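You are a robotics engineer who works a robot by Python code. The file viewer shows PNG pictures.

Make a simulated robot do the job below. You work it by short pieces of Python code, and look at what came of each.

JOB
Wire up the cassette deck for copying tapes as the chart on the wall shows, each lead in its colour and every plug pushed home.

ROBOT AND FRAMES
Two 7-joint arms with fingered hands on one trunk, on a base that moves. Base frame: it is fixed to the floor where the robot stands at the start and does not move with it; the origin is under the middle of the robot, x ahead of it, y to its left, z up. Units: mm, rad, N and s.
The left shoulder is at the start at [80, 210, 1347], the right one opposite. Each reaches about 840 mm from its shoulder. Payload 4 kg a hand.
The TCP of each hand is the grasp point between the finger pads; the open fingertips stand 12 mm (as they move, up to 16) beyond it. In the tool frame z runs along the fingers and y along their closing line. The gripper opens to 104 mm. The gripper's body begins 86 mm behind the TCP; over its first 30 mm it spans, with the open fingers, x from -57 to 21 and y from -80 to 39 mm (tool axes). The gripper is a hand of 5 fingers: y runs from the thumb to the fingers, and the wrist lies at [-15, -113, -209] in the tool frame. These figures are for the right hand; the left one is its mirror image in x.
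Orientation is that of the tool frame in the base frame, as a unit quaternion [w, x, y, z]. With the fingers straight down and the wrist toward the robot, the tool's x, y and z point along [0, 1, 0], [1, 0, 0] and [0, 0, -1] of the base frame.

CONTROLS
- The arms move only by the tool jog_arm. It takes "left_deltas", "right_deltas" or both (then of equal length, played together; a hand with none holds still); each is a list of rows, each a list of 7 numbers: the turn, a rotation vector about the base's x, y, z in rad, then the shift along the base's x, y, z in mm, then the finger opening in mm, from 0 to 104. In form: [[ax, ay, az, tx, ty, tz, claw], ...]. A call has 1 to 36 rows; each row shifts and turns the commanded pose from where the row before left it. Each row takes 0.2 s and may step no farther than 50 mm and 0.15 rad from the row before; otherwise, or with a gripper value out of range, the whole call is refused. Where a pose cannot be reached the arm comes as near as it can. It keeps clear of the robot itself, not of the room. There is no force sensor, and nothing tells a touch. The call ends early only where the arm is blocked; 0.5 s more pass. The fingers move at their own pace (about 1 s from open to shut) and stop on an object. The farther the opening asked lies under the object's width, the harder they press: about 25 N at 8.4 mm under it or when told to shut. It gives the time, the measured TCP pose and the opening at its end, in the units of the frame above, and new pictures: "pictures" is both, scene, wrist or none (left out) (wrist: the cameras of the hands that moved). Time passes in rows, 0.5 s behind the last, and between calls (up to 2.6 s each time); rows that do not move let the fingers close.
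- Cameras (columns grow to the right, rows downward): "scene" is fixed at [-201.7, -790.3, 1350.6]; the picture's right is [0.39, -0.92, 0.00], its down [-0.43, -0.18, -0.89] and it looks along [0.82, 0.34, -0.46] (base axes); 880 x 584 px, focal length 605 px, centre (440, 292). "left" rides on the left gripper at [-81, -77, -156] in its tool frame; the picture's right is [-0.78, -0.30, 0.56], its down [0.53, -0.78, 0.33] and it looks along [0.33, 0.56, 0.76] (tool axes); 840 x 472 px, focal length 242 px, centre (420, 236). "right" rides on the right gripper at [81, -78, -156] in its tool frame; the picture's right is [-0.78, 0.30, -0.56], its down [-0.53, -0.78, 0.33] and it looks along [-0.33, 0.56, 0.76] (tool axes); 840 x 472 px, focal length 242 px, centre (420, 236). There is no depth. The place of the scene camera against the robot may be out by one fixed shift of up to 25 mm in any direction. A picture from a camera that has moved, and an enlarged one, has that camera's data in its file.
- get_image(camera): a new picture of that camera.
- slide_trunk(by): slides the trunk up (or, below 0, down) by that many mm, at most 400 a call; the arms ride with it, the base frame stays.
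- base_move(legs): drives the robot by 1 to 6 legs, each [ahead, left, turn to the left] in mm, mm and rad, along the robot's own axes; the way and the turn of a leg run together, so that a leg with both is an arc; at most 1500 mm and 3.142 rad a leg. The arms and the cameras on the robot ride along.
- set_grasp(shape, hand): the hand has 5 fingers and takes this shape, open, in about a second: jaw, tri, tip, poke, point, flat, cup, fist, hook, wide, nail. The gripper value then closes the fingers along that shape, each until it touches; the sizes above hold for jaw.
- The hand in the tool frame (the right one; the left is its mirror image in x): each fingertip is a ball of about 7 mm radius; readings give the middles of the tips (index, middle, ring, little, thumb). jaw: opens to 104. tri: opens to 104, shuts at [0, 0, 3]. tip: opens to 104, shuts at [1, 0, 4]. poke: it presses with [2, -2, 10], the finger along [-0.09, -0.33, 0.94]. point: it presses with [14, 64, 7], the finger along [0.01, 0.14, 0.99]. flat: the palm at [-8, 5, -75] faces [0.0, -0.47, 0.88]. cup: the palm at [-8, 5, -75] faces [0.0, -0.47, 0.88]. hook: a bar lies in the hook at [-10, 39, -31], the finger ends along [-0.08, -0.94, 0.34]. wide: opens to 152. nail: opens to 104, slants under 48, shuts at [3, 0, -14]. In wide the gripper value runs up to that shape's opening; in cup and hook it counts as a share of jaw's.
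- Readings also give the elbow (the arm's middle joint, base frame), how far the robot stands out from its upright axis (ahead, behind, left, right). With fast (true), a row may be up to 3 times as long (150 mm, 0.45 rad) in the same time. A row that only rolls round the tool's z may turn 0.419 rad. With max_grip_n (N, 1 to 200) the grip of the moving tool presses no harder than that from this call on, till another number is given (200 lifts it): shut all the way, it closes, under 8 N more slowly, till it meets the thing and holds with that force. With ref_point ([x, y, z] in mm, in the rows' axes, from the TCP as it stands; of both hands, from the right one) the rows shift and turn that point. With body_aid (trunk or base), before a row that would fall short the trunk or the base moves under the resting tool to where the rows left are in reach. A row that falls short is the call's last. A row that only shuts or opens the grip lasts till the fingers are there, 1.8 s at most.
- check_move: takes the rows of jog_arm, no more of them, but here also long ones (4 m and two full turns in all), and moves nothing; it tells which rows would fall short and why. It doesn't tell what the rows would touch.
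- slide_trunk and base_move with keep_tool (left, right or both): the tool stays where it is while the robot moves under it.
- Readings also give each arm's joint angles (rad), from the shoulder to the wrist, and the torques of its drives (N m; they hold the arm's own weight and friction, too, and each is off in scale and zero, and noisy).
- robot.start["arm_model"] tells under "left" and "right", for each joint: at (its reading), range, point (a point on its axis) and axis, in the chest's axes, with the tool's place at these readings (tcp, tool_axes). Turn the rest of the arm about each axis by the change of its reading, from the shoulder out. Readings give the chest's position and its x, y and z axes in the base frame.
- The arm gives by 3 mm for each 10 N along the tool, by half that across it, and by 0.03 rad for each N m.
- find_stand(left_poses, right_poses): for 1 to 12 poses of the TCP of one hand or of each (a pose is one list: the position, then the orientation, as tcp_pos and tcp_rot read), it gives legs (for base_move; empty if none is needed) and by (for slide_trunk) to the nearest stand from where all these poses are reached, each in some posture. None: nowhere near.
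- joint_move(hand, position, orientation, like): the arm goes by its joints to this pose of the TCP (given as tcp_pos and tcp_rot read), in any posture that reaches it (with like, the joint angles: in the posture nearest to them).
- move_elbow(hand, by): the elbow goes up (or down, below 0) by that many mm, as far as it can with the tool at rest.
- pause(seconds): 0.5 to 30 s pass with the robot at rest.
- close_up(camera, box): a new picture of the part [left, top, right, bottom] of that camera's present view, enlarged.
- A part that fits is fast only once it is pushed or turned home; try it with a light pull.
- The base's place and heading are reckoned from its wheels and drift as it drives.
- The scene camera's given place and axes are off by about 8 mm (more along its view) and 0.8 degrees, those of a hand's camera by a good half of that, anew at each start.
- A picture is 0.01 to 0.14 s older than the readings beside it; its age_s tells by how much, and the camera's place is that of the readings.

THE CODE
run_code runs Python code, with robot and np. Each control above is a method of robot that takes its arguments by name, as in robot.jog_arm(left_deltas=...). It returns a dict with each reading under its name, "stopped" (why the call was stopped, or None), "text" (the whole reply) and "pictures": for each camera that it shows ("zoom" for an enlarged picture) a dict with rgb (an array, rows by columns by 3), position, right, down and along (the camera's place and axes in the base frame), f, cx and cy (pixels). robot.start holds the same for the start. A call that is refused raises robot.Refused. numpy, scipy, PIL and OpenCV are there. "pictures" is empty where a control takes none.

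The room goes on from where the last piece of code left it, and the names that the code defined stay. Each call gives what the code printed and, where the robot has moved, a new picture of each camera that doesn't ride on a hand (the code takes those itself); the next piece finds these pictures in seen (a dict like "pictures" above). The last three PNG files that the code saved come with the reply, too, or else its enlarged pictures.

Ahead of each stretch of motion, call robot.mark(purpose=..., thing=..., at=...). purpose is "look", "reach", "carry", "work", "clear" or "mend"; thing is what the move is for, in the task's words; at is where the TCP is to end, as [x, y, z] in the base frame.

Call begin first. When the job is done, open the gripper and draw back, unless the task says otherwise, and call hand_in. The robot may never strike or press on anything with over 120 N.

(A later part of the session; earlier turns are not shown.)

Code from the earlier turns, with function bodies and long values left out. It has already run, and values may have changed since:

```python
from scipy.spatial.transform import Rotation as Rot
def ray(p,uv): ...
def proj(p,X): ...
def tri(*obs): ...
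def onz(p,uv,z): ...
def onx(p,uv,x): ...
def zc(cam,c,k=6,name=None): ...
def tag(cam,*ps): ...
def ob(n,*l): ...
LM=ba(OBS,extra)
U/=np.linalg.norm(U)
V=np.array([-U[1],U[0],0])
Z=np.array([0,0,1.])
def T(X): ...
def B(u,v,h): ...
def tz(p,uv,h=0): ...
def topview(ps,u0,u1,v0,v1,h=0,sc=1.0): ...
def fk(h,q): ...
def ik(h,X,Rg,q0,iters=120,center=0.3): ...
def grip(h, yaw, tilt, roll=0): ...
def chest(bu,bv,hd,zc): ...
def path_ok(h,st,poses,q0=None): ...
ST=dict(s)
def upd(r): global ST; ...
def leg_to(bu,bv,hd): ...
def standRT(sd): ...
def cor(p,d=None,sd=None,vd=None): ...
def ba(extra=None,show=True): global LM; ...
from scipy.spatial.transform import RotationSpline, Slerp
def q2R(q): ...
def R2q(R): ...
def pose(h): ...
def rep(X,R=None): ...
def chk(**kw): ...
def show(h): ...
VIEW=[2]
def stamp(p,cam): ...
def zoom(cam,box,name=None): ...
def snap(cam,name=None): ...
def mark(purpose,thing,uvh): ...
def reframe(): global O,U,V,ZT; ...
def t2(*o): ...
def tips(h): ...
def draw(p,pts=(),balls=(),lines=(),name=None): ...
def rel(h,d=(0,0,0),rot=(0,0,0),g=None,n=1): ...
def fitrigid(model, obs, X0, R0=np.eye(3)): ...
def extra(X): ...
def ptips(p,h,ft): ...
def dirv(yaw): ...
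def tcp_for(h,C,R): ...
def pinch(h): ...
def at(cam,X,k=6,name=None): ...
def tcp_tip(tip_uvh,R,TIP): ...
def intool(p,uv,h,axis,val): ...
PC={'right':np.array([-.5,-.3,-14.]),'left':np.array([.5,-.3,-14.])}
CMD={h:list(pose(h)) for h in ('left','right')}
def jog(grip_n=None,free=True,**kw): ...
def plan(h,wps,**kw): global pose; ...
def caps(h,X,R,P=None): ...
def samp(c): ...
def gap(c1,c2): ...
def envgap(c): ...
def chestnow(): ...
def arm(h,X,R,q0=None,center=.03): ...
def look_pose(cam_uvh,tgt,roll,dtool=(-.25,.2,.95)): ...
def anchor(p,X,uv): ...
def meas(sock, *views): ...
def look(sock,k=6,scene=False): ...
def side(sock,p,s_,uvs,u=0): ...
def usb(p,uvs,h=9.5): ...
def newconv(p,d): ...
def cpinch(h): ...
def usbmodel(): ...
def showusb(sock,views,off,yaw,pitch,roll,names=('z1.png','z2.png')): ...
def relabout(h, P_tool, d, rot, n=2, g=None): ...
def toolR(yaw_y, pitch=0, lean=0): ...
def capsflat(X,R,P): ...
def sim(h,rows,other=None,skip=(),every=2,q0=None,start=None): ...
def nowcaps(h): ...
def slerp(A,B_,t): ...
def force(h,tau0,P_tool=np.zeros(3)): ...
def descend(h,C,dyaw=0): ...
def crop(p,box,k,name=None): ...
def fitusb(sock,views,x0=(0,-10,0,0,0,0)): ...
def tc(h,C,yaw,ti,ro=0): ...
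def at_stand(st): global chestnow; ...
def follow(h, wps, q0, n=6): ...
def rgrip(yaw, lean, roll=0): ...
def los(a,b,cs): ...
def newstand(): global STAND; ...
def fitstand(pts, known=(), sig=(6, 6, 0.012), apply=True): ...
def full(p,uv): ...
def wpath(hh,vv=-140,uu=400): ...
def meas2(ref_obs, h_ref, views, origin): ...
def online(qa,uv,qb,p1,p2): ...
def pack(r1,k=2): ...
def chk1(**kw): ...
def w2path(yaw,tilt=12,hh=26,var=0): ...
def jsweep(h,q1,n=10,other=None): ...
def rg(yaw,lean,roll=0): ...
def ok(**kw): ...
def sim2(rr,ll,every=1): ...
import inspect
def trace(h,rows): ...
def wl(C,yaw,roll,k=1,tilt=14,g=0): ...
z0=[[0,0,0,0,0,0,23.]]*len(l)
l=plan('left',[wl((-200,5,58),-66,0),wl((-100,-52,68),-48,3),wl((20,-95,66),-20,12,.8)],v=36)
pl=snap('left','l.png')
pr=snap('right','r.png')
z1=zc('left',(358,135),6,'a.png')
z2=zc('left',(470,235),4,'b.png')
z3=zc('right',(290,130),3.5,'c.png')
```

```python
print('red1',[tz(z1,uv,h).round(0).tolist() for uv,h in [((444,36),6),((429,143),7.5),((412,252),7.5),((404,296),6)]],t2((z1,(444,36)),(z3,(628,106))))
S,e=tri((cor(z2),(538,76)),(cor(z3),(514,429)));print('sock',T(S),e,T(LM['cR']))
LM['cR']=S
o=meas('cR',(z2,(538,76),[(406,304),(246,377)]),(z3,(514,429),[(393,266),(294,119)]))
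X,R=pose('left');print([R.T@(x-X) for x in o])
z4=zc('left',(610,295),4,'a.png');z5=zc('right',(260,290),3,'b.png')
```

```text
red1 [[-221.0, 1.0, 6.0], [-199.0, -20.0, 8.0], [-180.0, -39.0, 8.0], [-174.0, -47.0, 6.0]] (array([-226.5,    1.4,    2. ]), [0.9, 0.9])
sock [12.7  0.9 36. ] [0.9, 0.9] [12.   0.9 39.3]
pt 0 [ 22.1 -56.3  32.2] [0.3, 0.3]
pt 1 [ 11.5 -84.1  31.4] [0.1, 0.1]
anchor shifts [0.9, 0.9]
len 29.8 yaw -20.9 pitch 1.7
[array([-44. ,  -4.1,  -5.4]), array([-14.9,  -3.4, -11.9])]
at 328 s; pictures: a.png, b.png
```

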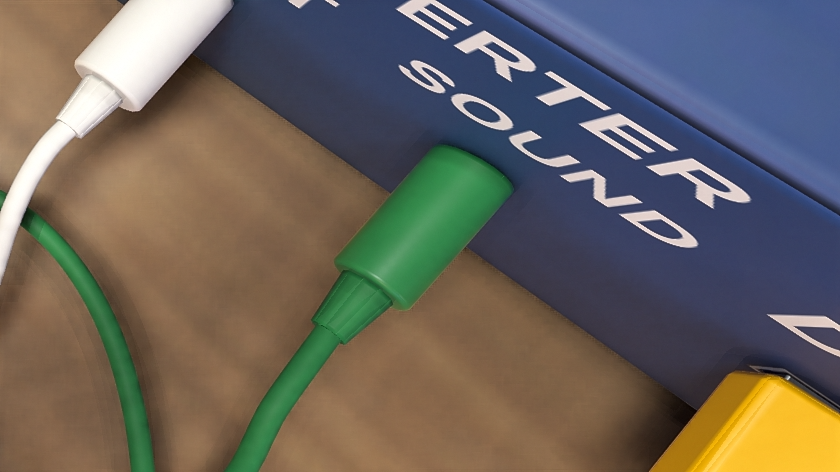

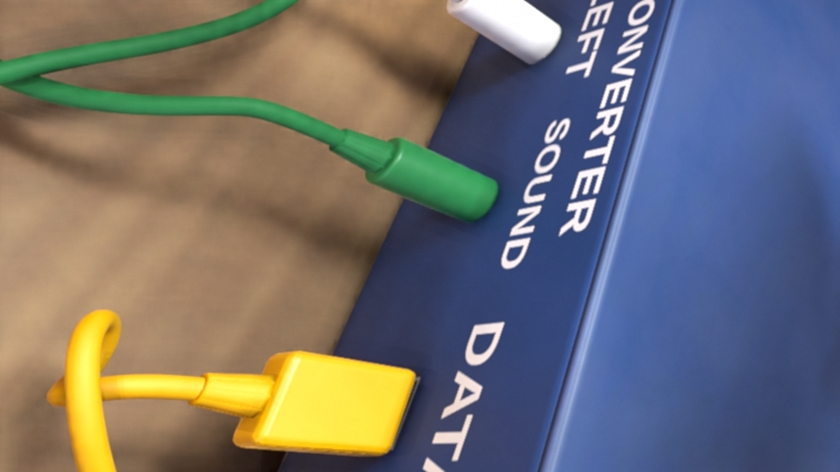

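```python
TIP=R.T@(o[0]-X);FR=R.T@(o[1]-X)
a,e=tri((cor(pl),(465,135)),(cor(pr),(362,150)));print(T(a),e);hh=T(a)[2]
b=tz(pr,(289,421),hh);c=tz(pl,(830,345),hh);print(b,c,np.degrees(np.arctan2(*(b-T(a))[[1,0]])),np.degrees(np.arctan2(*(c-T(a))[[1,0]])))
def alignR(R0,dtool,yaw,pitch=0):
    d=R0@dtool;d/=np.linalg.norm(d);t=dirv(yaw)*np.cos(np.radians(pitch))+Z*np.sin(np.radians(pitch));w=np.cross(d,t)
    return Rot.from_rotvec(w/np.linalg.norm(w)*np.arcsin(np.linalg.norm(w))).as_matrix()@R0
print([ (j['range']) for j in robot.start['arm_model']['left']['joints']] if 'joints' in robot.start['arm_model']['left'] else robot.start['arm_model']['left'].keys())
n=dirv(3.2)
for roll in (18,22,26):
    Ri=alignR(grip('left',3.2,14,roll),TIP-FR,3.2)
    l=plan('left',[(tcp_tip(T(S-14*n+1*Z),Ri,TIP),Ri,0,.6)])
    print(roll,len(l));sim2([[0,0,0,0,0,0,23.]]*len(l),l);print(ok(left=l+rel('left',(-2.4,44,0))))
```

```text
[-23.2   3.4  81.5] [1.2, 1.2]
[198.   16.8  81.5] [169.   18.   81.5] 3.4825367572095196 4.353720840042417
dict_keys(['at', 'range', 'point', 'axis', 'slides', 'tcp', 'tool_axes'])
18 21
arm gaps [42, 36, 30, 25, 20, 16, 13, 10, 6, 1, -3, -7, -16, -24, -31, -38, -45, -48, -56, -64, -67] {'rconv': 33, 'rspk': 31, 'ltable': -9, 'lconv': -16} {'left': [-0.7, 1.4, 1.4, 0.1, -1.5, -1.7, 3.0], 'right': [0.6, 0.6, -0.4, 1.5, 1.1, -1.6, -1.5]}
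left hand would fall short: row 15, 16, 17, 18, 19, 20, 22 (row 15: joint 7 at its end (1 is at the shoulder); short by 5.0 mm and 0.07 rad; no clear posture reaches the last pose from here; it does with the base 71.0 mm ahead and -71.0 to the left; it does with the tool turned by [-0.314, -0.401, -0.122] rad about the base axes; with body_aid the robot looks for a place from which the rows are in
False
22 21
arm gaps [43, 37, 32, 28, 23, 20, 18, 16, 11, 6, 2, 0, -6, -14, -21, -27, -34, -40, -45, -50, -54] {'rconv': 33, 'rspk': 31, 'ltable': -9, 'lconv': -16} {'left': [-0.8, 1.4, 1.4, 0.1, -1.5, -1.6, 3.0], 'right': [0.6, 0.6, -0.4, 1.5, 1.1, -1.6, -1.5]}
left hand would fall short: row 15, 16, 17, 18, 19, 20, 22 (row 15: joint 7 at its end (1 is at the shoulder); short by 6.0 mm and 0.087 rad; no clear posture reaches the last pose from here; it does with the base 71.0 mm ahead and -71.0 to the left; it does with the tool turned by [-0.314, -0.401, -0.105] rad about the base axes; with body_aid the robot looks for a place from which the rows are i
False
26 21
arm gaps [43, 38, 34, 30, 27, 24, 22, 21, 17, 12, 8, 4, 2, -4, -10, -16, -22, -29, -34, -39, -41] {'rconv': 33, 'rspk': 31, 'ltable': -10, 'lconv': -16} {'left': [-1.0, 1.3, 1.5, 0.2, -1.6, -1.6, 3.0], 'right': [0.6, 0.6, -0.4, 1.5, 1.1, -1.6, -1.5]}
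left hand would fall short: row 15, 16, 17, 18, 19, 20, 22 (row 15: joint 7 at its end (1 is at the shoulder); short by 5.0 mm and 0.07 rad; no clear posture reaches the last pose from here; it does with the base 71.0 mm ahead and -71.0 to the left; it does with the tool turned by [-0.314, -0.401, -0.105] rad about the base axes; with body_aid the robot looks for a place from which the rows are in
False
at 328 s; pictures: scene
```

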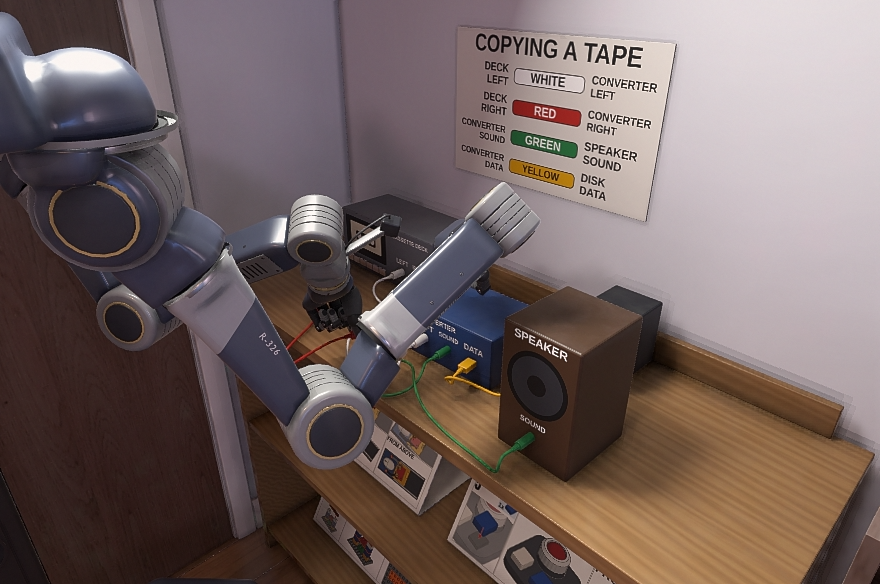

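```python
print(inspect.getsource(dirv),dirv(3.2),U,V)
def dirb(yaw): a=np.radians(yaw);return V*np.cos(a)-U*np.sin(a)
def alignR(R0,dtool,yaw,pitch=0):
    d=R0@dtool;d/=np.linalg.norm(d);t=dirb(yaw)*np.cos(np.radians(pitch))+Z*np.sin(np.radians(pitch));w=np.cross(d,t)
    return Rot.from_rotvec(w/np.linalg.norm(w)*np.arcsin(np.linalg.norm(w))).as_matrix()@R0
print(robot.start['arm_model']['left']['range'])
n=dirb(3.5)
for roll in (18,22,26):
    Ri=alignR(grip('left',3.5,14,roll),TIP-FR,3.5)
    l=plan('left',[(tcp_tip(T(S-14*n+1*Z),Ri,TIP),Ri,0,.6)])
    print(roll,len(l));sim2([[0,0,0,0,0,0,23.]]*len(l),l);print(ok(left=l+rel('left',(-2.7,44,0))))
```

```text
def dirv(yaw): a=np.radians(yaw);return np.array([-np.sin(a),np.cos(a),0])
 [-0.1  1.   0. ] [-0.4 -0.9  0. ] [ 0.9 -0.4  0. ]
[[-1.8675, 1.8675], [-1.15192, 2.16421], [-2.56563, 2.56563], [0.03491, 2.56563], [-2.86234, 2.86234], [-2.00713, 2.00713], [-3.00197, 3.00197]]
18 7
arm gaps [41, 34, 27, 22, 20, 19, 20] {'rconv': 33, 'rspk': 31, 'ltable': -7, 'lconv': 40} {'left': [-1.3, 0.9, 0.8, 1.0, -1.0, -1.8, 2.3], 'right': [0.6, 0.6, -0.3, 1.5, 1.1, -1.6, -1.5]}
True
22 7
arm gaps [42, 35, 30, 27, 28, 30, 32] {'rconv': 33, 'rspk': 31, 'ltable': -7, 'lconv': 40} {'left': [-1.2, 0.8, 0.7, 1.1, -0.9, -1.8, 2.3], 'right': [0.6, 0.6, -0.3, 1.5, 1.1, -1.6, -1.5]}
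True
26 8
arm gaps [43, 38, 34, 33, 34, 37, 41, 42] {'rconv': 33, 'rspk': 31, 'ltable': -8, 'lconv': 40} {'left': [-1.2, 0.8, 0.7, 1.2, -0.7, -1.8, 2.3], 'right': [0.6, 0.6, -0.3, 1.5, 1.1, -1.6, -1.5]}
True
at 328 s; pictures: scene
```

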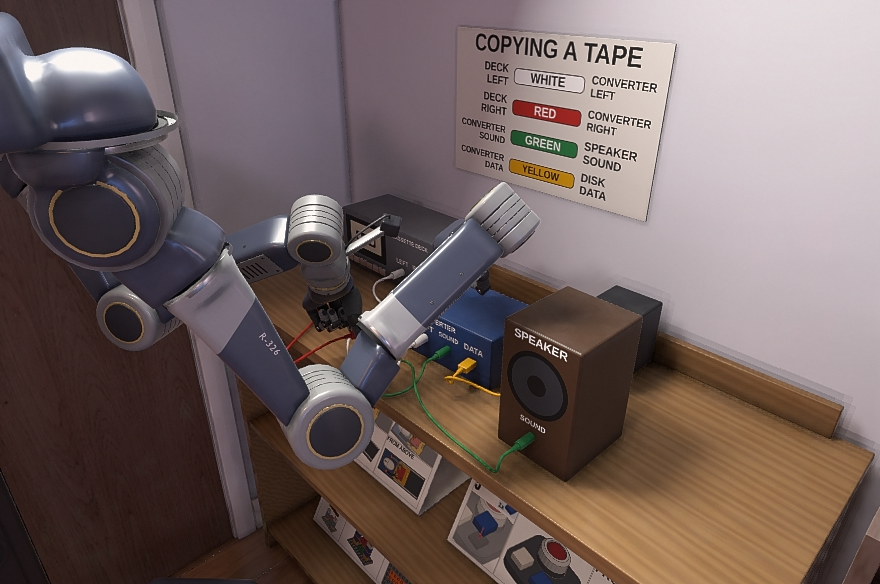

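```python
Ri=alignR(grip('left',3.5,14,26),TIP-FR,3.5)
l=plan('left',[(tcp_tip(T(S-14*n+1*Z),Ri,TIP),Ri,0,.65)])
if ok(left=l):
    mark('carry','red lead plug',tcp_tip(T(S-14*n+1*Z),Ri,TIP));r=jog(left=l);VIEW[0]+=1
print(pinch('left'),ST['left_gripper_width'])
pl=snap('left','l.png');z1=at('left',S-22*n,4,'a.png');z2=at('right',S-22*n,5,'b.png')
```

```text
left tcp [ 19.7 -53.1  23.3] w 8.5 q [-1.05, 0.73, 0.35, 1.19, -0.52, -1.9, 2.39] elbow [-143.5 -334.8  142.4]
  err [-0.1  1.4  1.1] [-0.   0.5  0.1] tau [0.57, 12.09, -1.37, 5.01, -0.46, -0.23, 0.01] t 329.4
[ 17.4 -53.7  37.9] 8.5
at 329 s; pictures: scene, l.png, a.png, b.png
```

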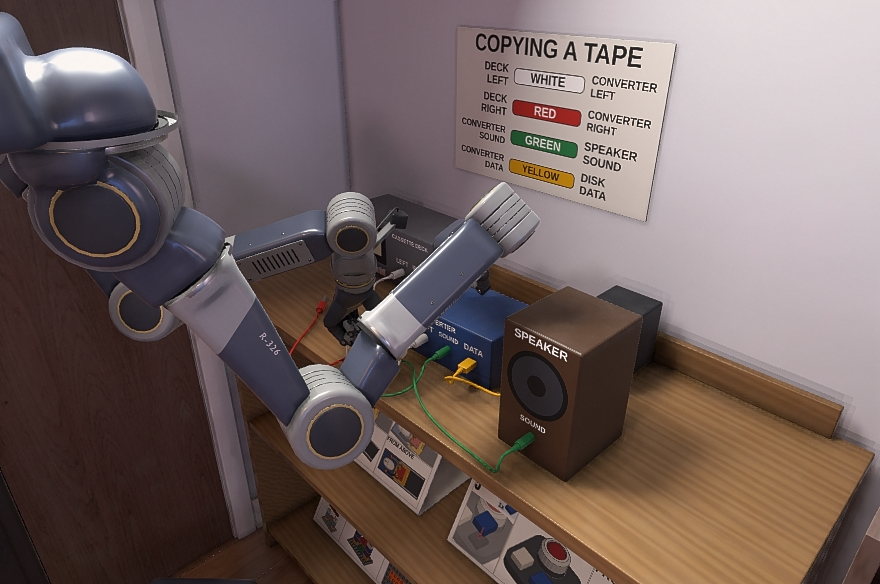

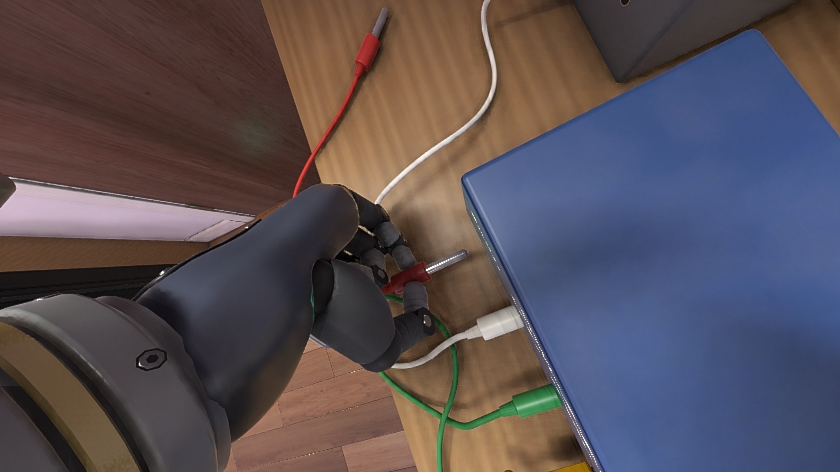

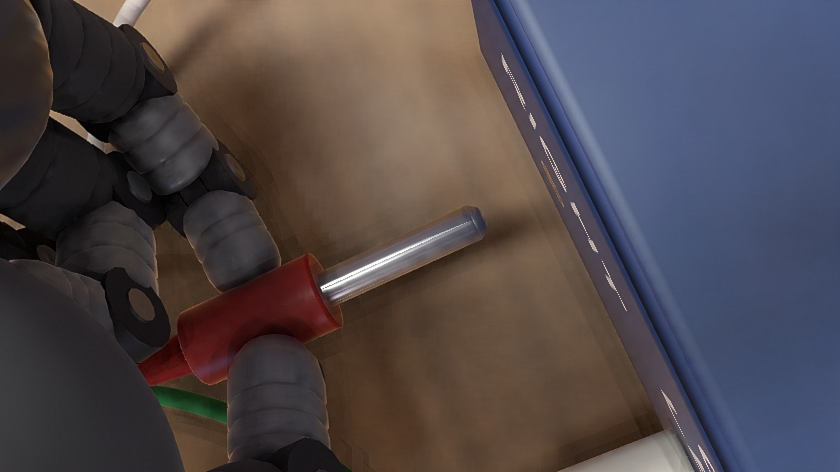

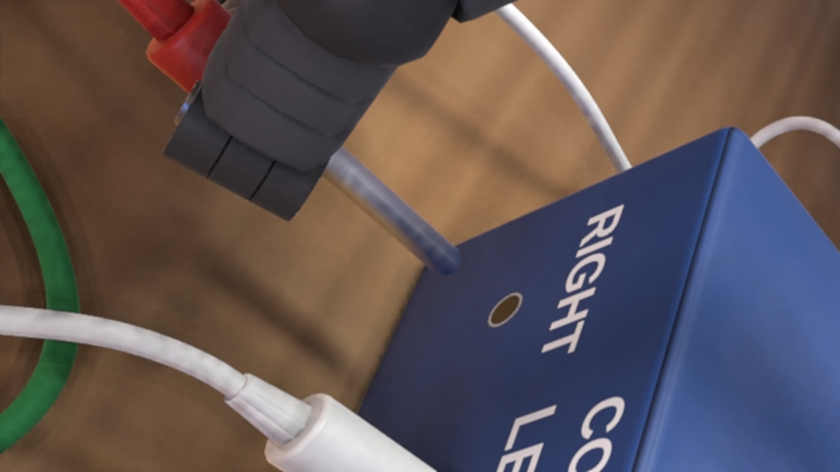

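```python
qa,sa=anchor(z1,S,(552,184));qb,sb=anchor(z2,S,(505,310))
tip,e=tri((qa,(482,218.5)),(qb,(450,263.5)));fr=online(qa,(327,290),qb,(450,263.5),(335,165))
def rep_pin(tip,fr,S,yaw):
    n=dirb(yaw);sd=np.cross(n,Z);d=tip-fr
    print('tip: right %.1f along %.1f up %.1f'%((tip-S)@sd,(tip-S)@n,(tip-S)[2]),'len %.1f yaw %.1f pitch %.1f'%(np.linalg.norm(d),np.degrees(np.arctan2(-d@U,d@V)),np.degrees(np.arcsin(d[2]/np.linalg.norm(d)))))
rep_pin(tip,fr,S,3.5);print(e,sa,sb)
z3=zc('left',(512,320),6,'a.png');z4=zc('left',(545,400),6,'b.png')
a=tz(pl,(463,177),82);b=tz(pl,(600,466),82);print(a,b,np.degrees(np.arctan2(*(b-a)[[1,0]])))
```

```text
tip: right 0.3 along -13.4 up -0.3 len 29.6 yaw 4.5 pitch -0.6
[0.4, 0.4] 2.3 0.9
[-21.1   3.6  82. ] [120.2   9.9  82. ] 2.5392371771475157
at 329 s; pictures: a.png, b.png
```

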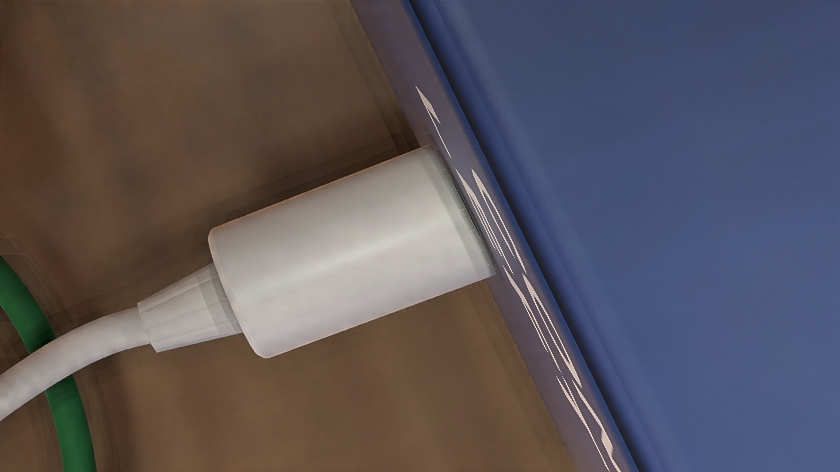

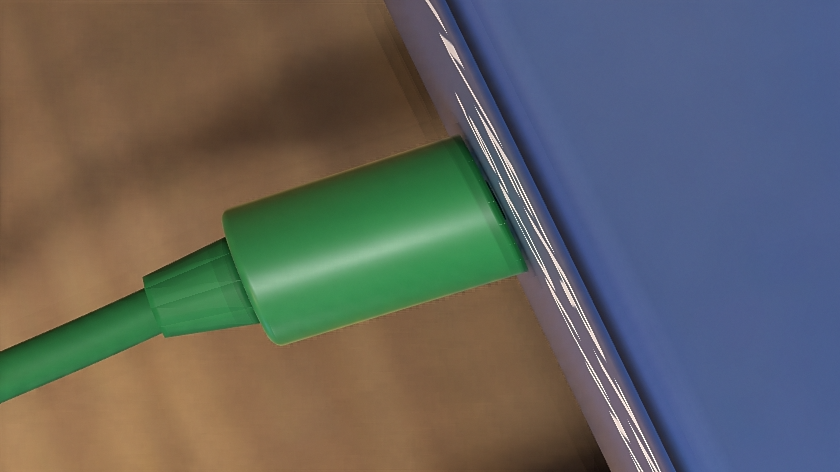

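```python
X,R=pose('left');TIP=R.T@(tip-X);FR=R.T@(fr-X)
nv=dirv(3.0);sv=np.array([nv[1],-nv[0],0])
l=relabout('left',TIP,10.4*nv-.3*sv+[0,0,.4],(0.4,0,-1.5),n=2)
if ok(left=l):
    mark('work','red lead plug into converter RIGHT',T(X)+10.4*nv);r=jog(left=l);VIEW[0]+=1
tau0=np.array(ST['left_joint torques'])
z1=at('left',S-14*n,5,'a.png');z2=at('right',S-10*n,6,'b.png')
```

```text
left tcp [ 18.4 -43.8  23.4] w 8.5 q [-1.02, 0.74, 0.34, 1.18, -0.52, -1.88, 2.35] elbow [-140.1 -328.9  145.5]
  err [0.6 0.1 0.8] [-0.3  0.1 -0. ] tau [0.12, 11.4, -1.22, 4.97, -0.38, -0.1, 0.09] t 330.1
at 330 s; pictures: scene, a.png, b.png
```

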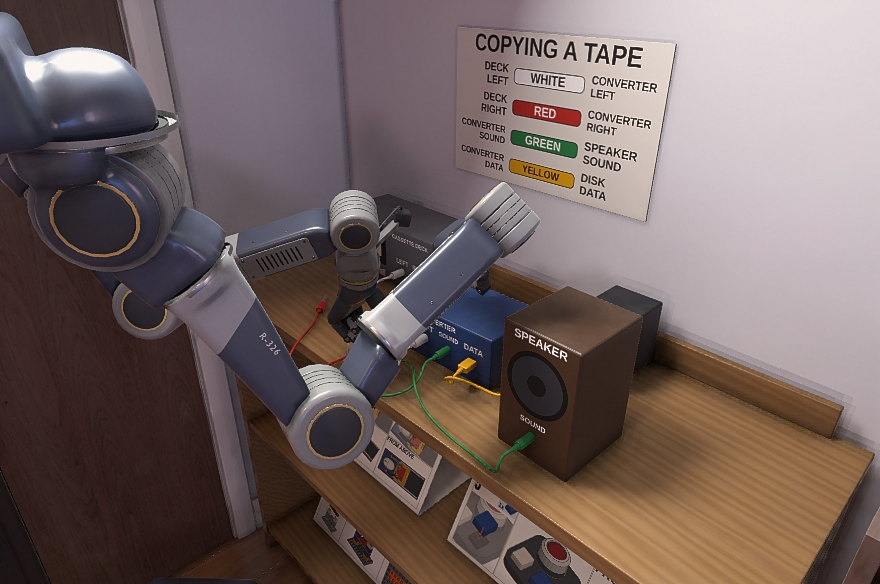

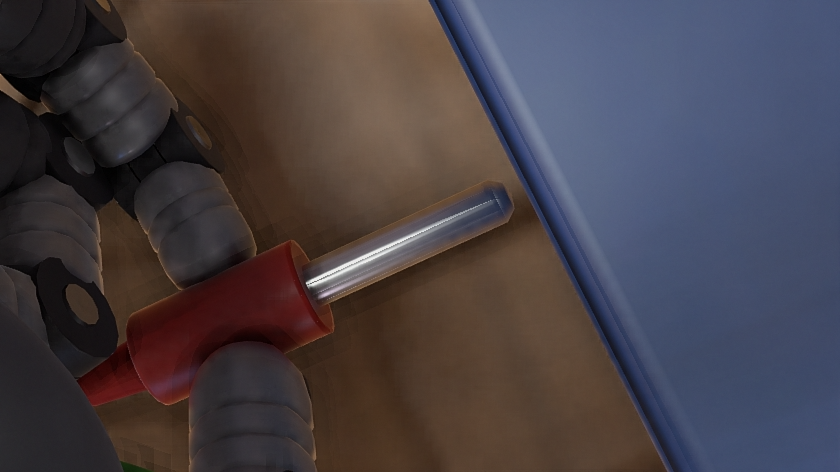

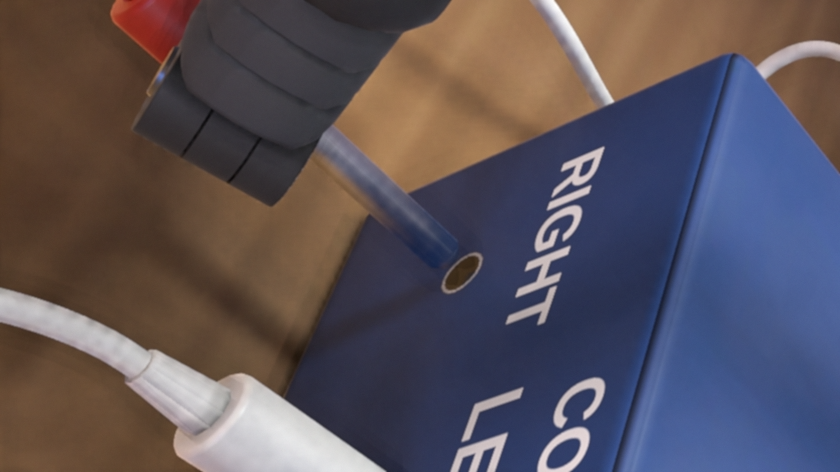

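```python
X,R=pose('left');rep_pin(X+R@TIP,X+R@FR,S,3.)
pl2=snap('left');z3=zc('left',(452,185),6,'a.png');crop(pl,(400,140,540,219),6,'b.png')
qb,sb=anchor(z2,S,(462,273));draw(z2,pts=[X+R@TIP,S],lines=[(X+R@FR,X+R@TIP)],name='c.png');print(proj(qb,X+R@TIP),proj(qb,X+R@FR))
```

```text
tip: right 0.7 along -3.9 up -0.1 len 29.6 yaw 2.9 pitch -0.5
[442.3 260.3] [293.  126.5]
at 330 s; pictures: a.png, b.png, c.png
```

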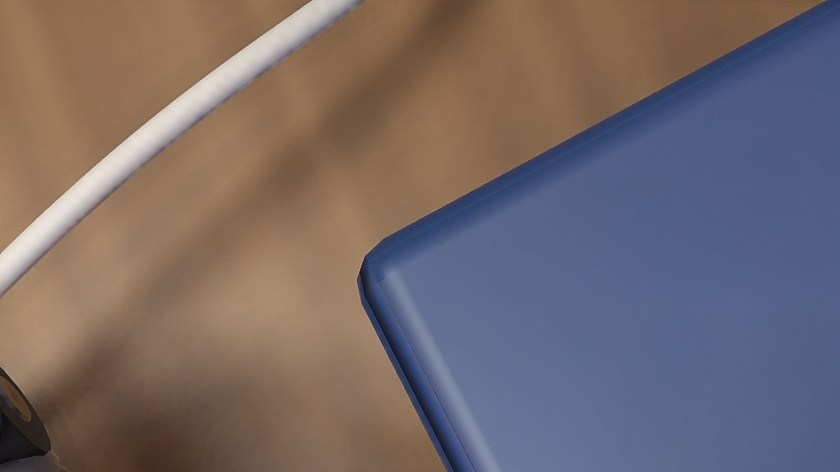

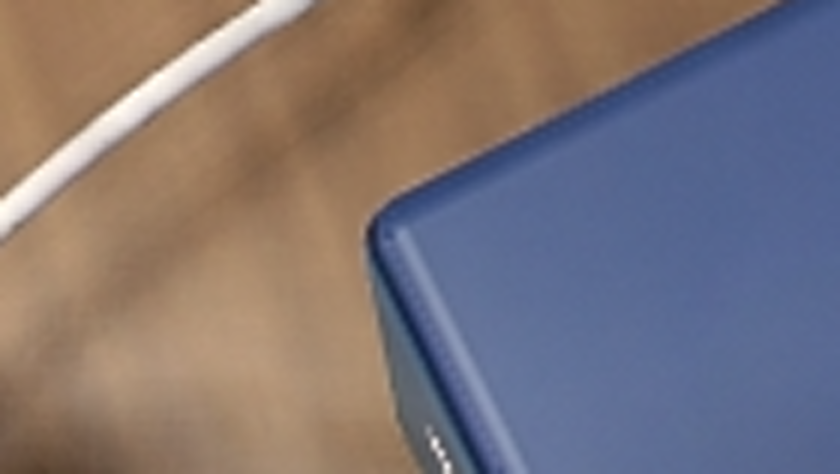

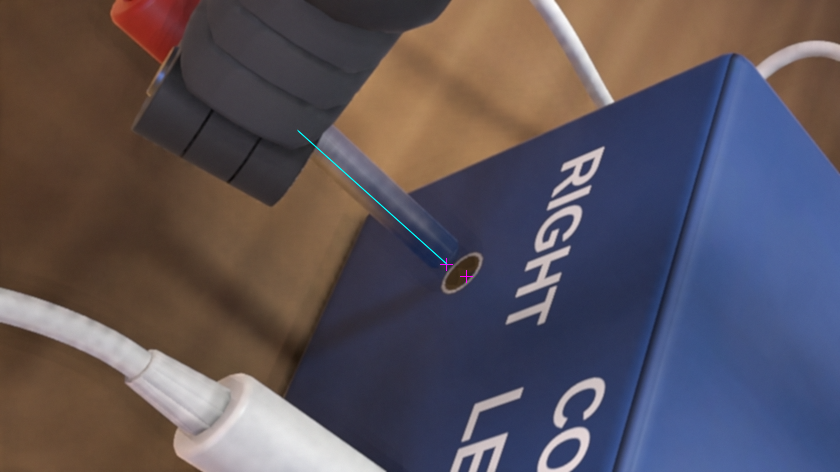

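```python
l=rel('left',12*nv-.3*sv,n=3)
if ok(left=l):
    mark('work','red lead plug into converter RIGHT',T(X)+12*nv);r=jog(left=l,free=False);VIEW[0]+=1
X,R=pose('left');rep_pin(X+R@TIP,X+R@FR,S,3.);print(force('left',tau0))
z1=at('left',S-14*n,5,'a.png');z2=at('right',S-10*n,6,'b.png')
```

```text
left tcp [ 16.2 -32.7  24.4] w 8.3 q [-1.0, 0.76, 0.34, 1.14, -0.52, -1.86, 2.34] elbow [-140.4 -324.1  151.3]
  err [-0.9 -0.8  1.6] [-0.2  0.1  0.1] tau [0.06, 12.7, -1.32, 4.69, -0.42, 0.06, 0.09] t 331.1
tip: right -1.0 along 7.3 up 0.9 len 29.6 yaw 3.0 pitch -0.5
[0.7 0.5 0.8]
at 331 s; pictures: scene, a.png, b.png
```

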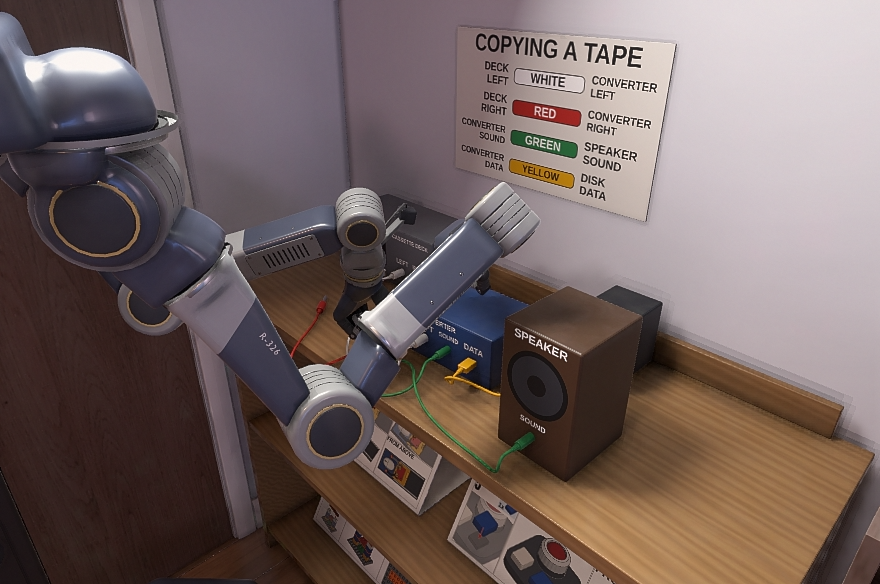

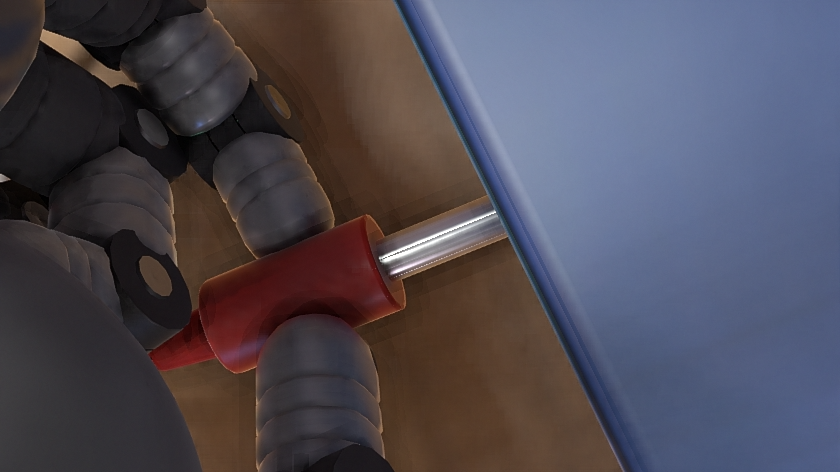

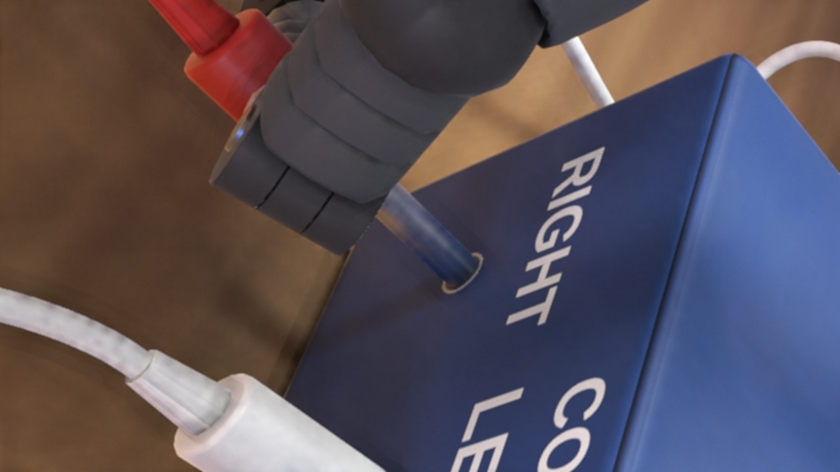

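```python
PCr=PC['right']
for Cb,Rb in [((15,152,64),rg(-5,8,-17)),((20,152,64),rg(-10,10,-20)),((25,152,64),rg(-15,12,-17)),((25,152,64),rg(-5,15,-22))]:
    Rm=Slerp([0,1],Rot.from_matrix([CMD['right'][1],Rb]))(.7).as_matrix()
    rr=plan('right',[(tcp_for('right',(45,150,125),Rm),Rm,0),(tcp_for('right',Cb,Rb),Rb,0,.6)],v=36)
    ll=rel('left',12*nv+.8*sv+[0,0,-.8],n=3)+rel('left',n=1)*(len(rr)-3)
    print(Cb,len(rr));sim2(rr,ll);print(ok(right=rr,left=ll))
    X_=B(*tcp_for('right',Cb,Rb));print(' cam',T(X_+Rb@np.array([81,-78,-156])),'idxPIP',T(X_+Rb@np.array([8,50,-35])),'thumbIP',T(X_+Rb@np.array([3,-35,-16])),'idxMCP',T(X_+Rb@np.array([14,30,-75])))
print('left cam',T(cor(z1)['position']))
```

```text
(15, 152, 64) 8
arm gaps [33, 39, 53, 52, 46, 41, 36, 34] {'rtable': 35, 'rdeck': 31, 'rconv': -11, 'rspk': 31, 'ltable': -8, 'lconv': 5} {'left': [-1.0, 0.8, 0.5, 1.1, -0.6, -1.8, 2.3], 'right': [0.2, 1.0, -0.3, 0.6, 1.2, -1.4, -1.6]}
True
 cam [114.6  42.4 165.9] idxPIP [-31.5 144.7  98.5] thumbIP [ 44.8 145.6  56.3] idxMCP [ -2.2 130.6 129.7]
(20, 152, 64) 8
arm gaps [33, 39, 51, 55, 52, 49, 47, 47] {'rtable': 36, 'rdeck': 38, 'rconv': -16, 'rspk': 27, 'ltable': -8, 'lconv': 5} {'left': [-1.0, 0.8, 0.5, 1.1, -0.6, -1.8, 2.3], 'right': [0.3, 0.9, -0.3, 0.7, 1.2, -1.3, -1.6]}
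True
 cam [112.8  29.1 156.7] idxPIP [-25.4 147.8 100.4] thumbIP [ 48.7 143.1  54.6] idxMCP [  3.8 129.6 129.6]
(25, 152, 64) 8
arm gaps [32, 36, 48, 48, 45, 43, 43, 44] {'rtable': 36, 'rconv': -16, 'rspk': 31, 'ltable': -8, 'lconv': 5} {'left': [-1.0, 0.8, 0.5, 1.1, -0.6, -1.8, 2.3], 'right': [0.3, 0.8, -0.3, 0.9, 1.1, -1.3, -1.5]}
True
 cam [ 99.7  18.9 158.9] idxPIP [-22.7 151.6  97.7] thumbIP [ 53.2 140.5  56.1] idxMCP [  2.8 130.1 128.1]
(25, 152, 64) 8
arm gaps [33, 37, 49, 58, 56, 55, 54, 54] {'rtable': 38, 'rdeck': 43, 'rconv': -16, 'rspk': 24, 'ltable': -8, 'lconv': 5} {'left': [-1.0, 0.8, 0.5, 1.1, -0.6, -1.8, 2.3], 'right': [0.3, 0.9, -0.3, 0.7, 1.3, -1.3, -1.7]}
True
 cam [126.8  27.2 143.8] idxPIP [-19.1 142.2 100.9] thumbIP [ 53.9 145.6  53.3] idxMCP [ 11.8 123.2 127.8]
left cam [ 13.3  15.2 205.5]
at 331 s; pictures: scene
```

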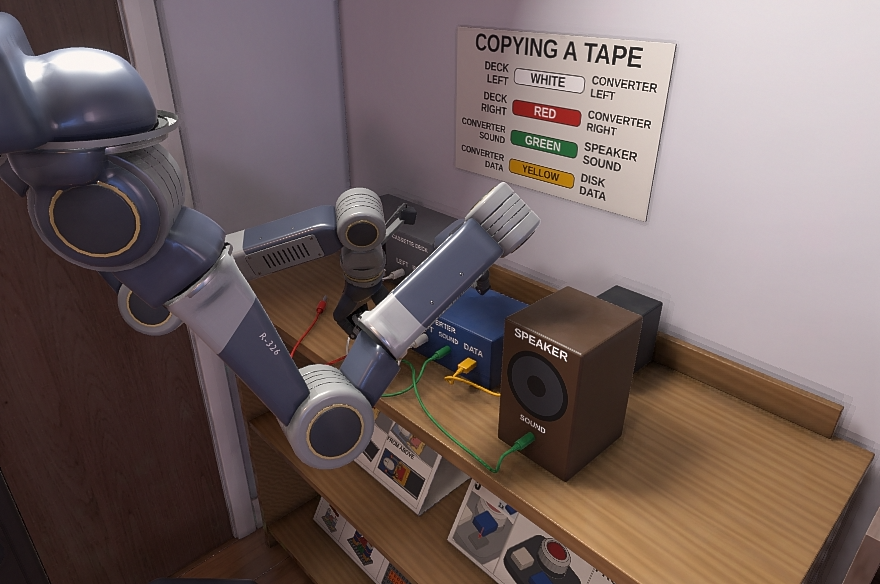

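```python
Cb,Rb=(14,156,64),rg(-4,8,-20)
Rm=Slerp([0,1],Rot.from_matrix([CMD['right'][1],Rb]))(.7).as_matrix()
rr=plan('right',[(tcp_for('right',(42,152,128),Rm),Rm,0),(tcp_for('right',Cb,Rb),Rb,0,.55)],v=36)
ll=rel('left',12*nv+.8*sv+[0,0,-.8],n=3)+rel('left',n=1)*(len(rr)-3)
sim2(rr,ll)
for X_,R_,g in trace('right',rr): print(T(X_+R_@PC['right']),T(X_+R_@np.array([3,-35,-16])))
print(ok(right=rr,left=ll),ok(right=rr))
```

```text
arm gaps [33, 40, 55, 51, 46, 41, 37, 35] {'rtable': 36, 'rdeck': 30, 'rconv': -8, 'rspk': 31, 'ltable': -8, 'lconv': 5} {'left': [-1.0, 0.8, 0.5, 1.1, -0.6, -1.8, 2.3], 'right': [0.2, 1.1, -0.3, 0.5, 1.3, -1.4, -1.7]}
[ 94.   75.2 145.2] [124.   68.7 138.5]
[ 70.8 113.5 141.3] [100.8 107.2 134. ]
[ 52.2 141.2 134.6] [ 82.1 135.1 126.8]
[ 40.6 152.6 126.6] [ 70.3 146.7 118.2]
[ 32.  155.7 114.1] [ 61.7 149.8 105.5]
[ 24.1 157.2  96.3] [ 53.7 151.4  87.4]
[ 16.9 156.9  74.6] [ 46.5 151.   65.5]
[ 14. 156.  64.] [ 43.5 150.2  54.7]
True True
at 331 s; pictures: scene
```

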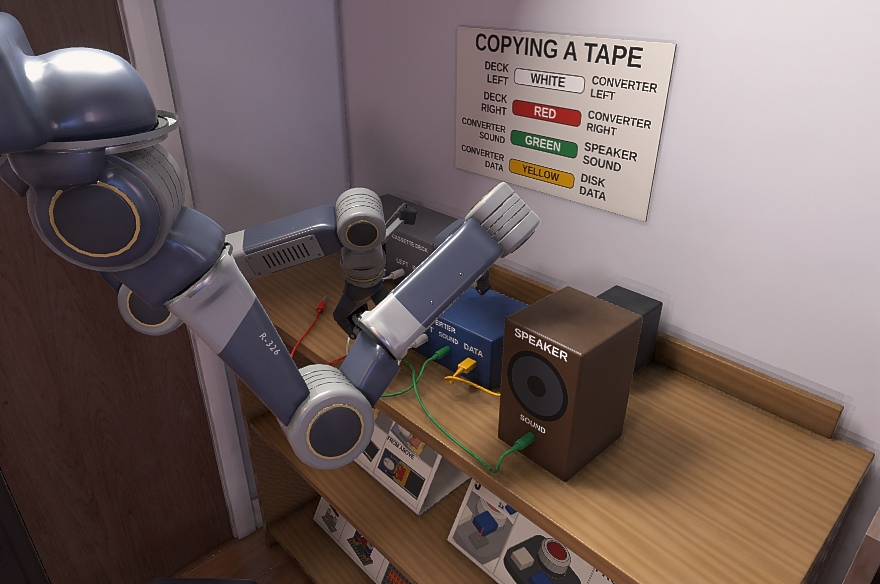

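```python
Cb,Rb=(14,162,66),rg(-4,9,-20)
Rm=Slerp([0,1],Rot.from_matrix([CMD['right'][1],Rb]))(.7).as_matrix()
rr=plan('right',[(tcp_for('right',(42,156,128),Rm),Rm,0),(tcp_for('right',Cb,Rb),Rb,0,.55)],v=36)
ll=rel('left',12*nv+.8*sv+[0,0,-.8],n=3)+rel('left',n=1)*(len(rr)-3)
sim2(rr,ll)
if ok(right=rr,left=ll):
    mark('reach','converter (hold it from behind)',tcp_for('right',Cb,Rb));r=jog(right=rr,left=ll,free=False);VIEW[0]+=1
X,R=pose('left');rep_pin(X+R@TIP,X+R@FR,S,3.);print(force('left',tau0),pinch('right'))
tauR=np.array(ST['right_joint torques'])
z1=at('left',S-10*n,4,'a.png');pr=snap('right','r.png');z2=at('right',B(35,140,75),3,'b.png')
```

```text
arm gaps [33, 41, 56, 51, 45, 40, 36, 34] {'rtable': 38, 'rdeck': 30, 'rconv': -2, 'rspk': 31, 'ltable': -8, 'lconv': 5} {'left': [-1.0, 0.8, 0.5, 1.1, -0.6, -1.8, 2.3], 'right': [0.2, 1.1, -0.3, 0.4, 1.3, -1.4, -1.7]}
right tcp [  5.6 162.6  54.9] w 0.2 q [0.19, 1.04, -0.29, 0.49, 1.25, -1.4, -1.71] elbow [ 166.6 -176.3  212.4]
left tcp [ 17.5 -22.6  21.3] w 7.4 q [-0.98, 0.78, 0.34, 1.1, -0.52, -1.84, 2.33] elbow [-137.4 -317.7  154.9]
  err [-0.2 -1.7  0.6] [ 0.2 -0.1 -0.1] tau [0.06, 15.56, 1.49, 4.92, 1.03, 0.02, 0.08] t 333.1
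  err [ 0.2 -2.7 -0.7] [-0.   0.1  0. ] tau [1.56, 13.12, -0.98, 4.96, -0.82, 0.79, 0.17] t 333.1
tip: right 0.8 along 17.2 up -2.1 len 29.6 yaw 2.9 pitch -0.3
[ 0.7  4.6 -0.2] [ 13.8 160.2  66.6]
at 333 s; pictures: scene, a.png, r.png, b.png
```

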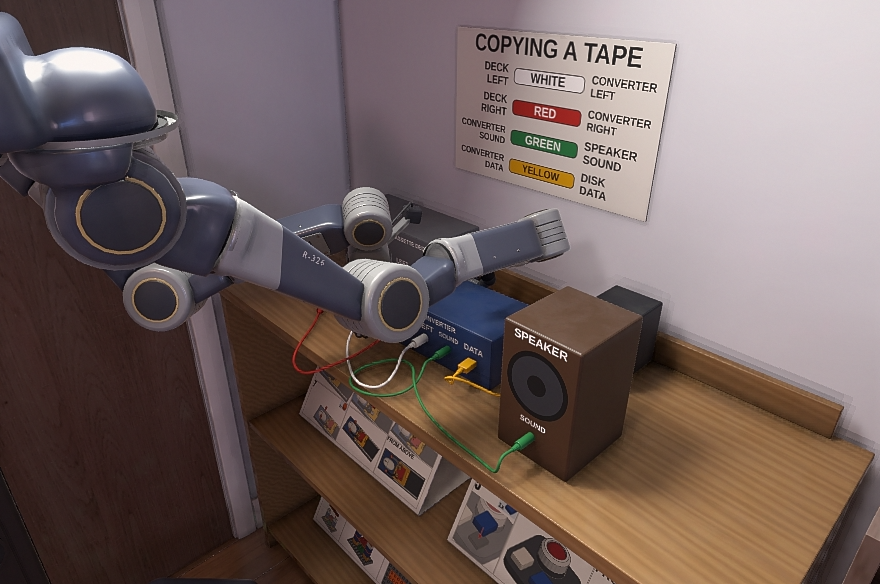

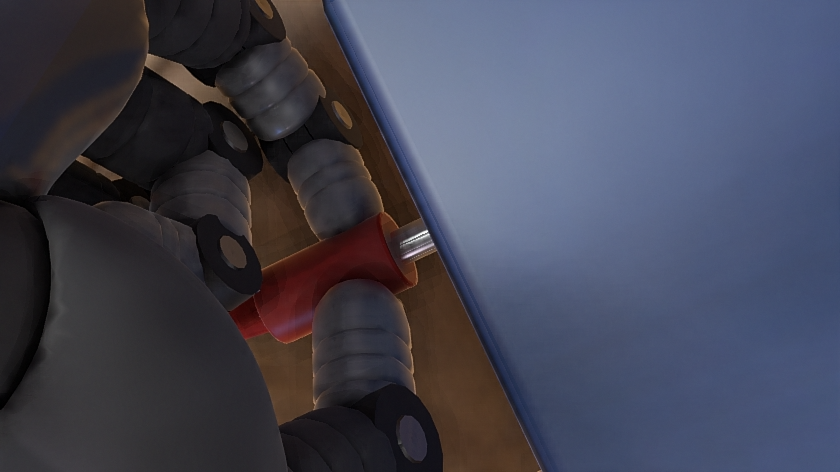

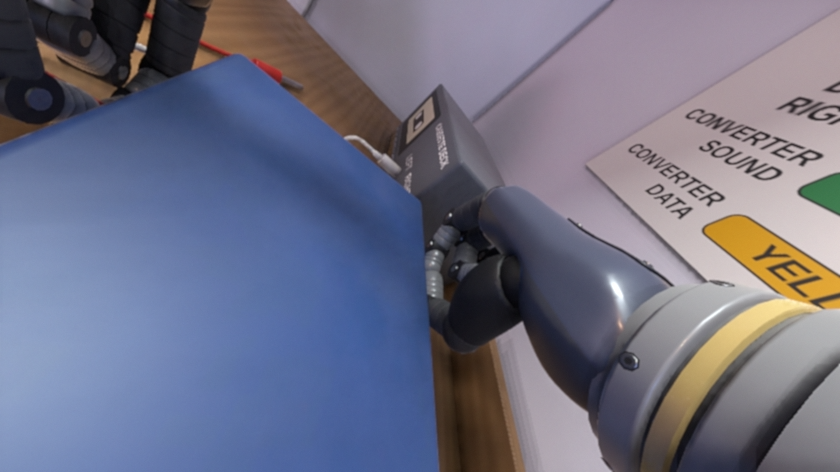

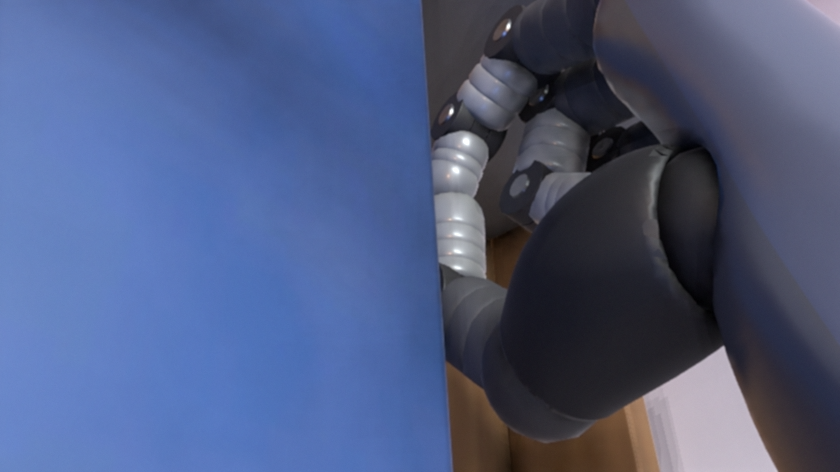

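```python
for h in (82,85,88): print(h,tz(z2,(422,0),h),tz(z2,(452,470),h),'front',tz(pr,(243,54),h),tz(pr,(0,145),h))
print([T(x) for x in tips('right')])
X_,R_=pose('right');print('IP',T(X_+R_@np.array([3,-35,-16])),'MCP',T(X_+R_@np.array([3,-50,-50])))
```

```text
82 [-34.4 133.6  82. ] [ 82.3 139.6  82. ] front [-31.5  -1.9  82. ] [73.7  2.8 82. ]
85 [-28.3 130.4  85. ] [ 83.9 136.1  85. ] front [-25.6   0.   85. ] [75.7  4.5 85. ]
88 [-22.3 127.1  88. ] [ 85.5 132.6  88. ] front [-19.7   1.9  88. ] [77.6  6.2 88. ]
[array([  7.7, 155.1,  68.7]), array([ 27.3, 161.5, 102. ]), array([ 33.9, 174.8, 109.9]), array([ 39.1, 185.5, 117.8]), array([ 15.9, 157.1,  68.3])]
IP [ 43.2 154.3  57.3] MCP [ 68.3 147.1  83.8]
at 333 s; pictures: none, as the robot has not moved
```

```python
MCP=np.array([3,-50,-50.])
rr=relabout('right',MCP,(-10,-6,0),(0,0,3),n=2)+rel('right',(0,-3,0),n=1)
if ok(right=rr):
    mark('reach','converter (hold it from behind)',T(CMD['right'][0])+[-10,-9,0]);r=jog(right=rr,free=False);VIEW[0]+=1
print(force('right',tauR),pinch('right'))
z2=at('right',B(35,140,75),3,'b.png');print(tz(z2,(422,0),86))
```

```text
right tcp [ -3.8 152.   53.1] w 0.2 q [0.18, 1.02, -0.29, 0.52, 1.25, -1.43, -1.72] elbow [ 165.2 -176.3  210.8]
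  err [ 1.1 -0.  -1.2] [-0.1 -0.3 -0.2] tau [-0.52, 16.37, 1.82, 4.37, 1.15, -0.06, -0.01] t 334.2
[-0.5  0.   0.4] [  4.4 150.1  64.9]
[-22.3 129.1  86. ]
at 334 s; pictures: scene, b.png
```

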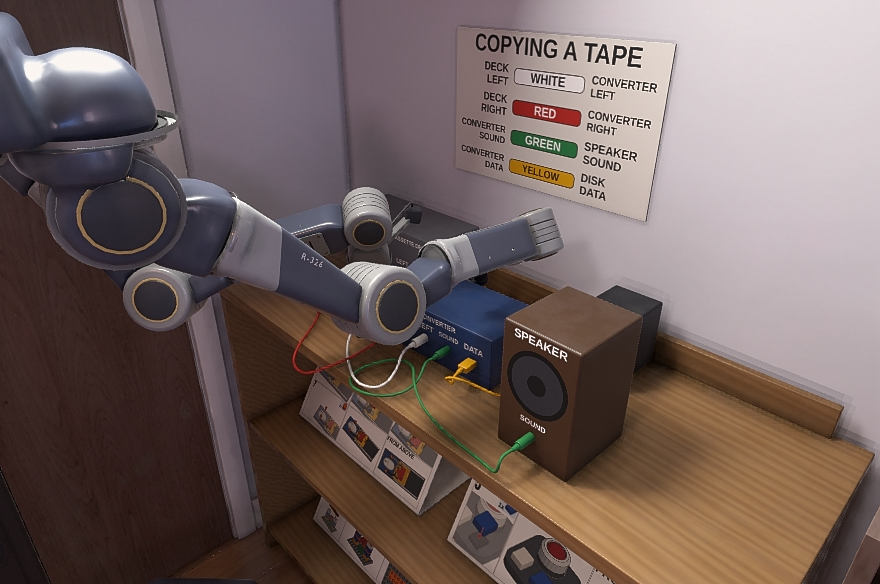

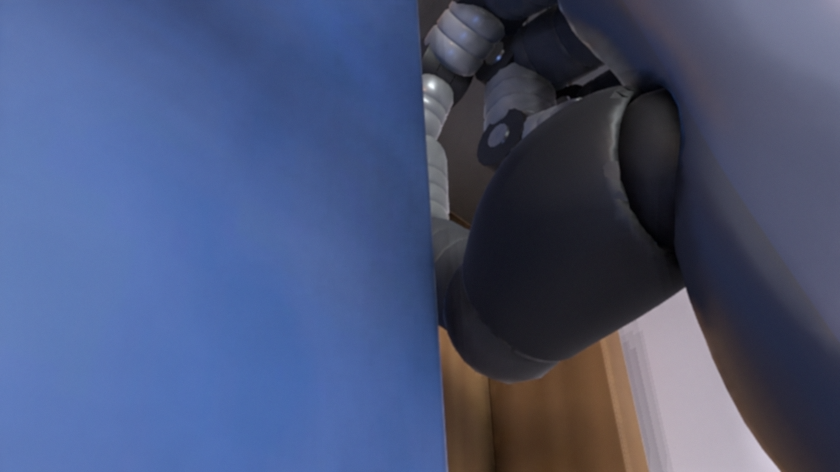

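```python
rr=rel('right',(0,-3.5,0),n=2)+rel('right',n=2)
ll=rel('left',(0,0,.7),n=1)+rel('left',n=1)+rel('left',7*nv,n=2)
if ok(right=rr,left=ll):
    mark('work','red lead plug into converter RIGHT',T(CMD['left'][0])+7*nv);r=jog(right=rr,left=ll,grip_n=25,free=False);VIEW[0]+=1
X,R=pose('left');rep_pin(X+R@TIP,X+R@FR,S,3.);print('L',force('left',tau0),'R',force('right',tauR),pinch('right'),ST['left_fingertips'])
z1=at('left',S-10*n,4,'a.png');z2=at('right',B(35,140,75),3,'b.png');print(tz(z2,(422,0),86))
```

```text
right tcp [ -5.1 149.   53.7] w 0.2 q [0.18, 1.01, -0.29, 0.53, 1.25, -1.44, -1.71] elbow [ 161.6 -176.4  208. ]
left tcp [ 16.4 -17.3  23.3] w 6.4 q [-0.96, 0.8, 0.34, 1.08, -0.52, -1.83, 2.32] elbow [-135.5 -308.9  155.8]
  err [-0.2  0.6 -0.6] [-0.  -0.3 -0.1] tau [-1.04, 15.25, 1.52, 4.5, 1.1, -0.14, 0.12] t 336.0
  err [-0.5 -4.4  0.6] [-0.2  0.2 -0.1] tau [3.42, 13.64, -0.78, 5.83, -1.59, 1.41, 0.33] t 336.0
tip: right 0.2 along 22.6 up -0.2 len 29.6 yaw 2.8 pitch -0.5
L [-0.7  8.6  0.3] R [-1.5 -0.4 -0.7] [  3.2 147.2  65.5] [[-3.9, 8.4, -14.2], [9.2, -2.3, -58.6], [24.8, -3.6, -64.9], [37.5, -5.0, -70.1], [-2.0, -12.0, -15.7]]
[-22.6 129.3  86. ]
at 336 s; pictures: scene, a.png, b.png
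```

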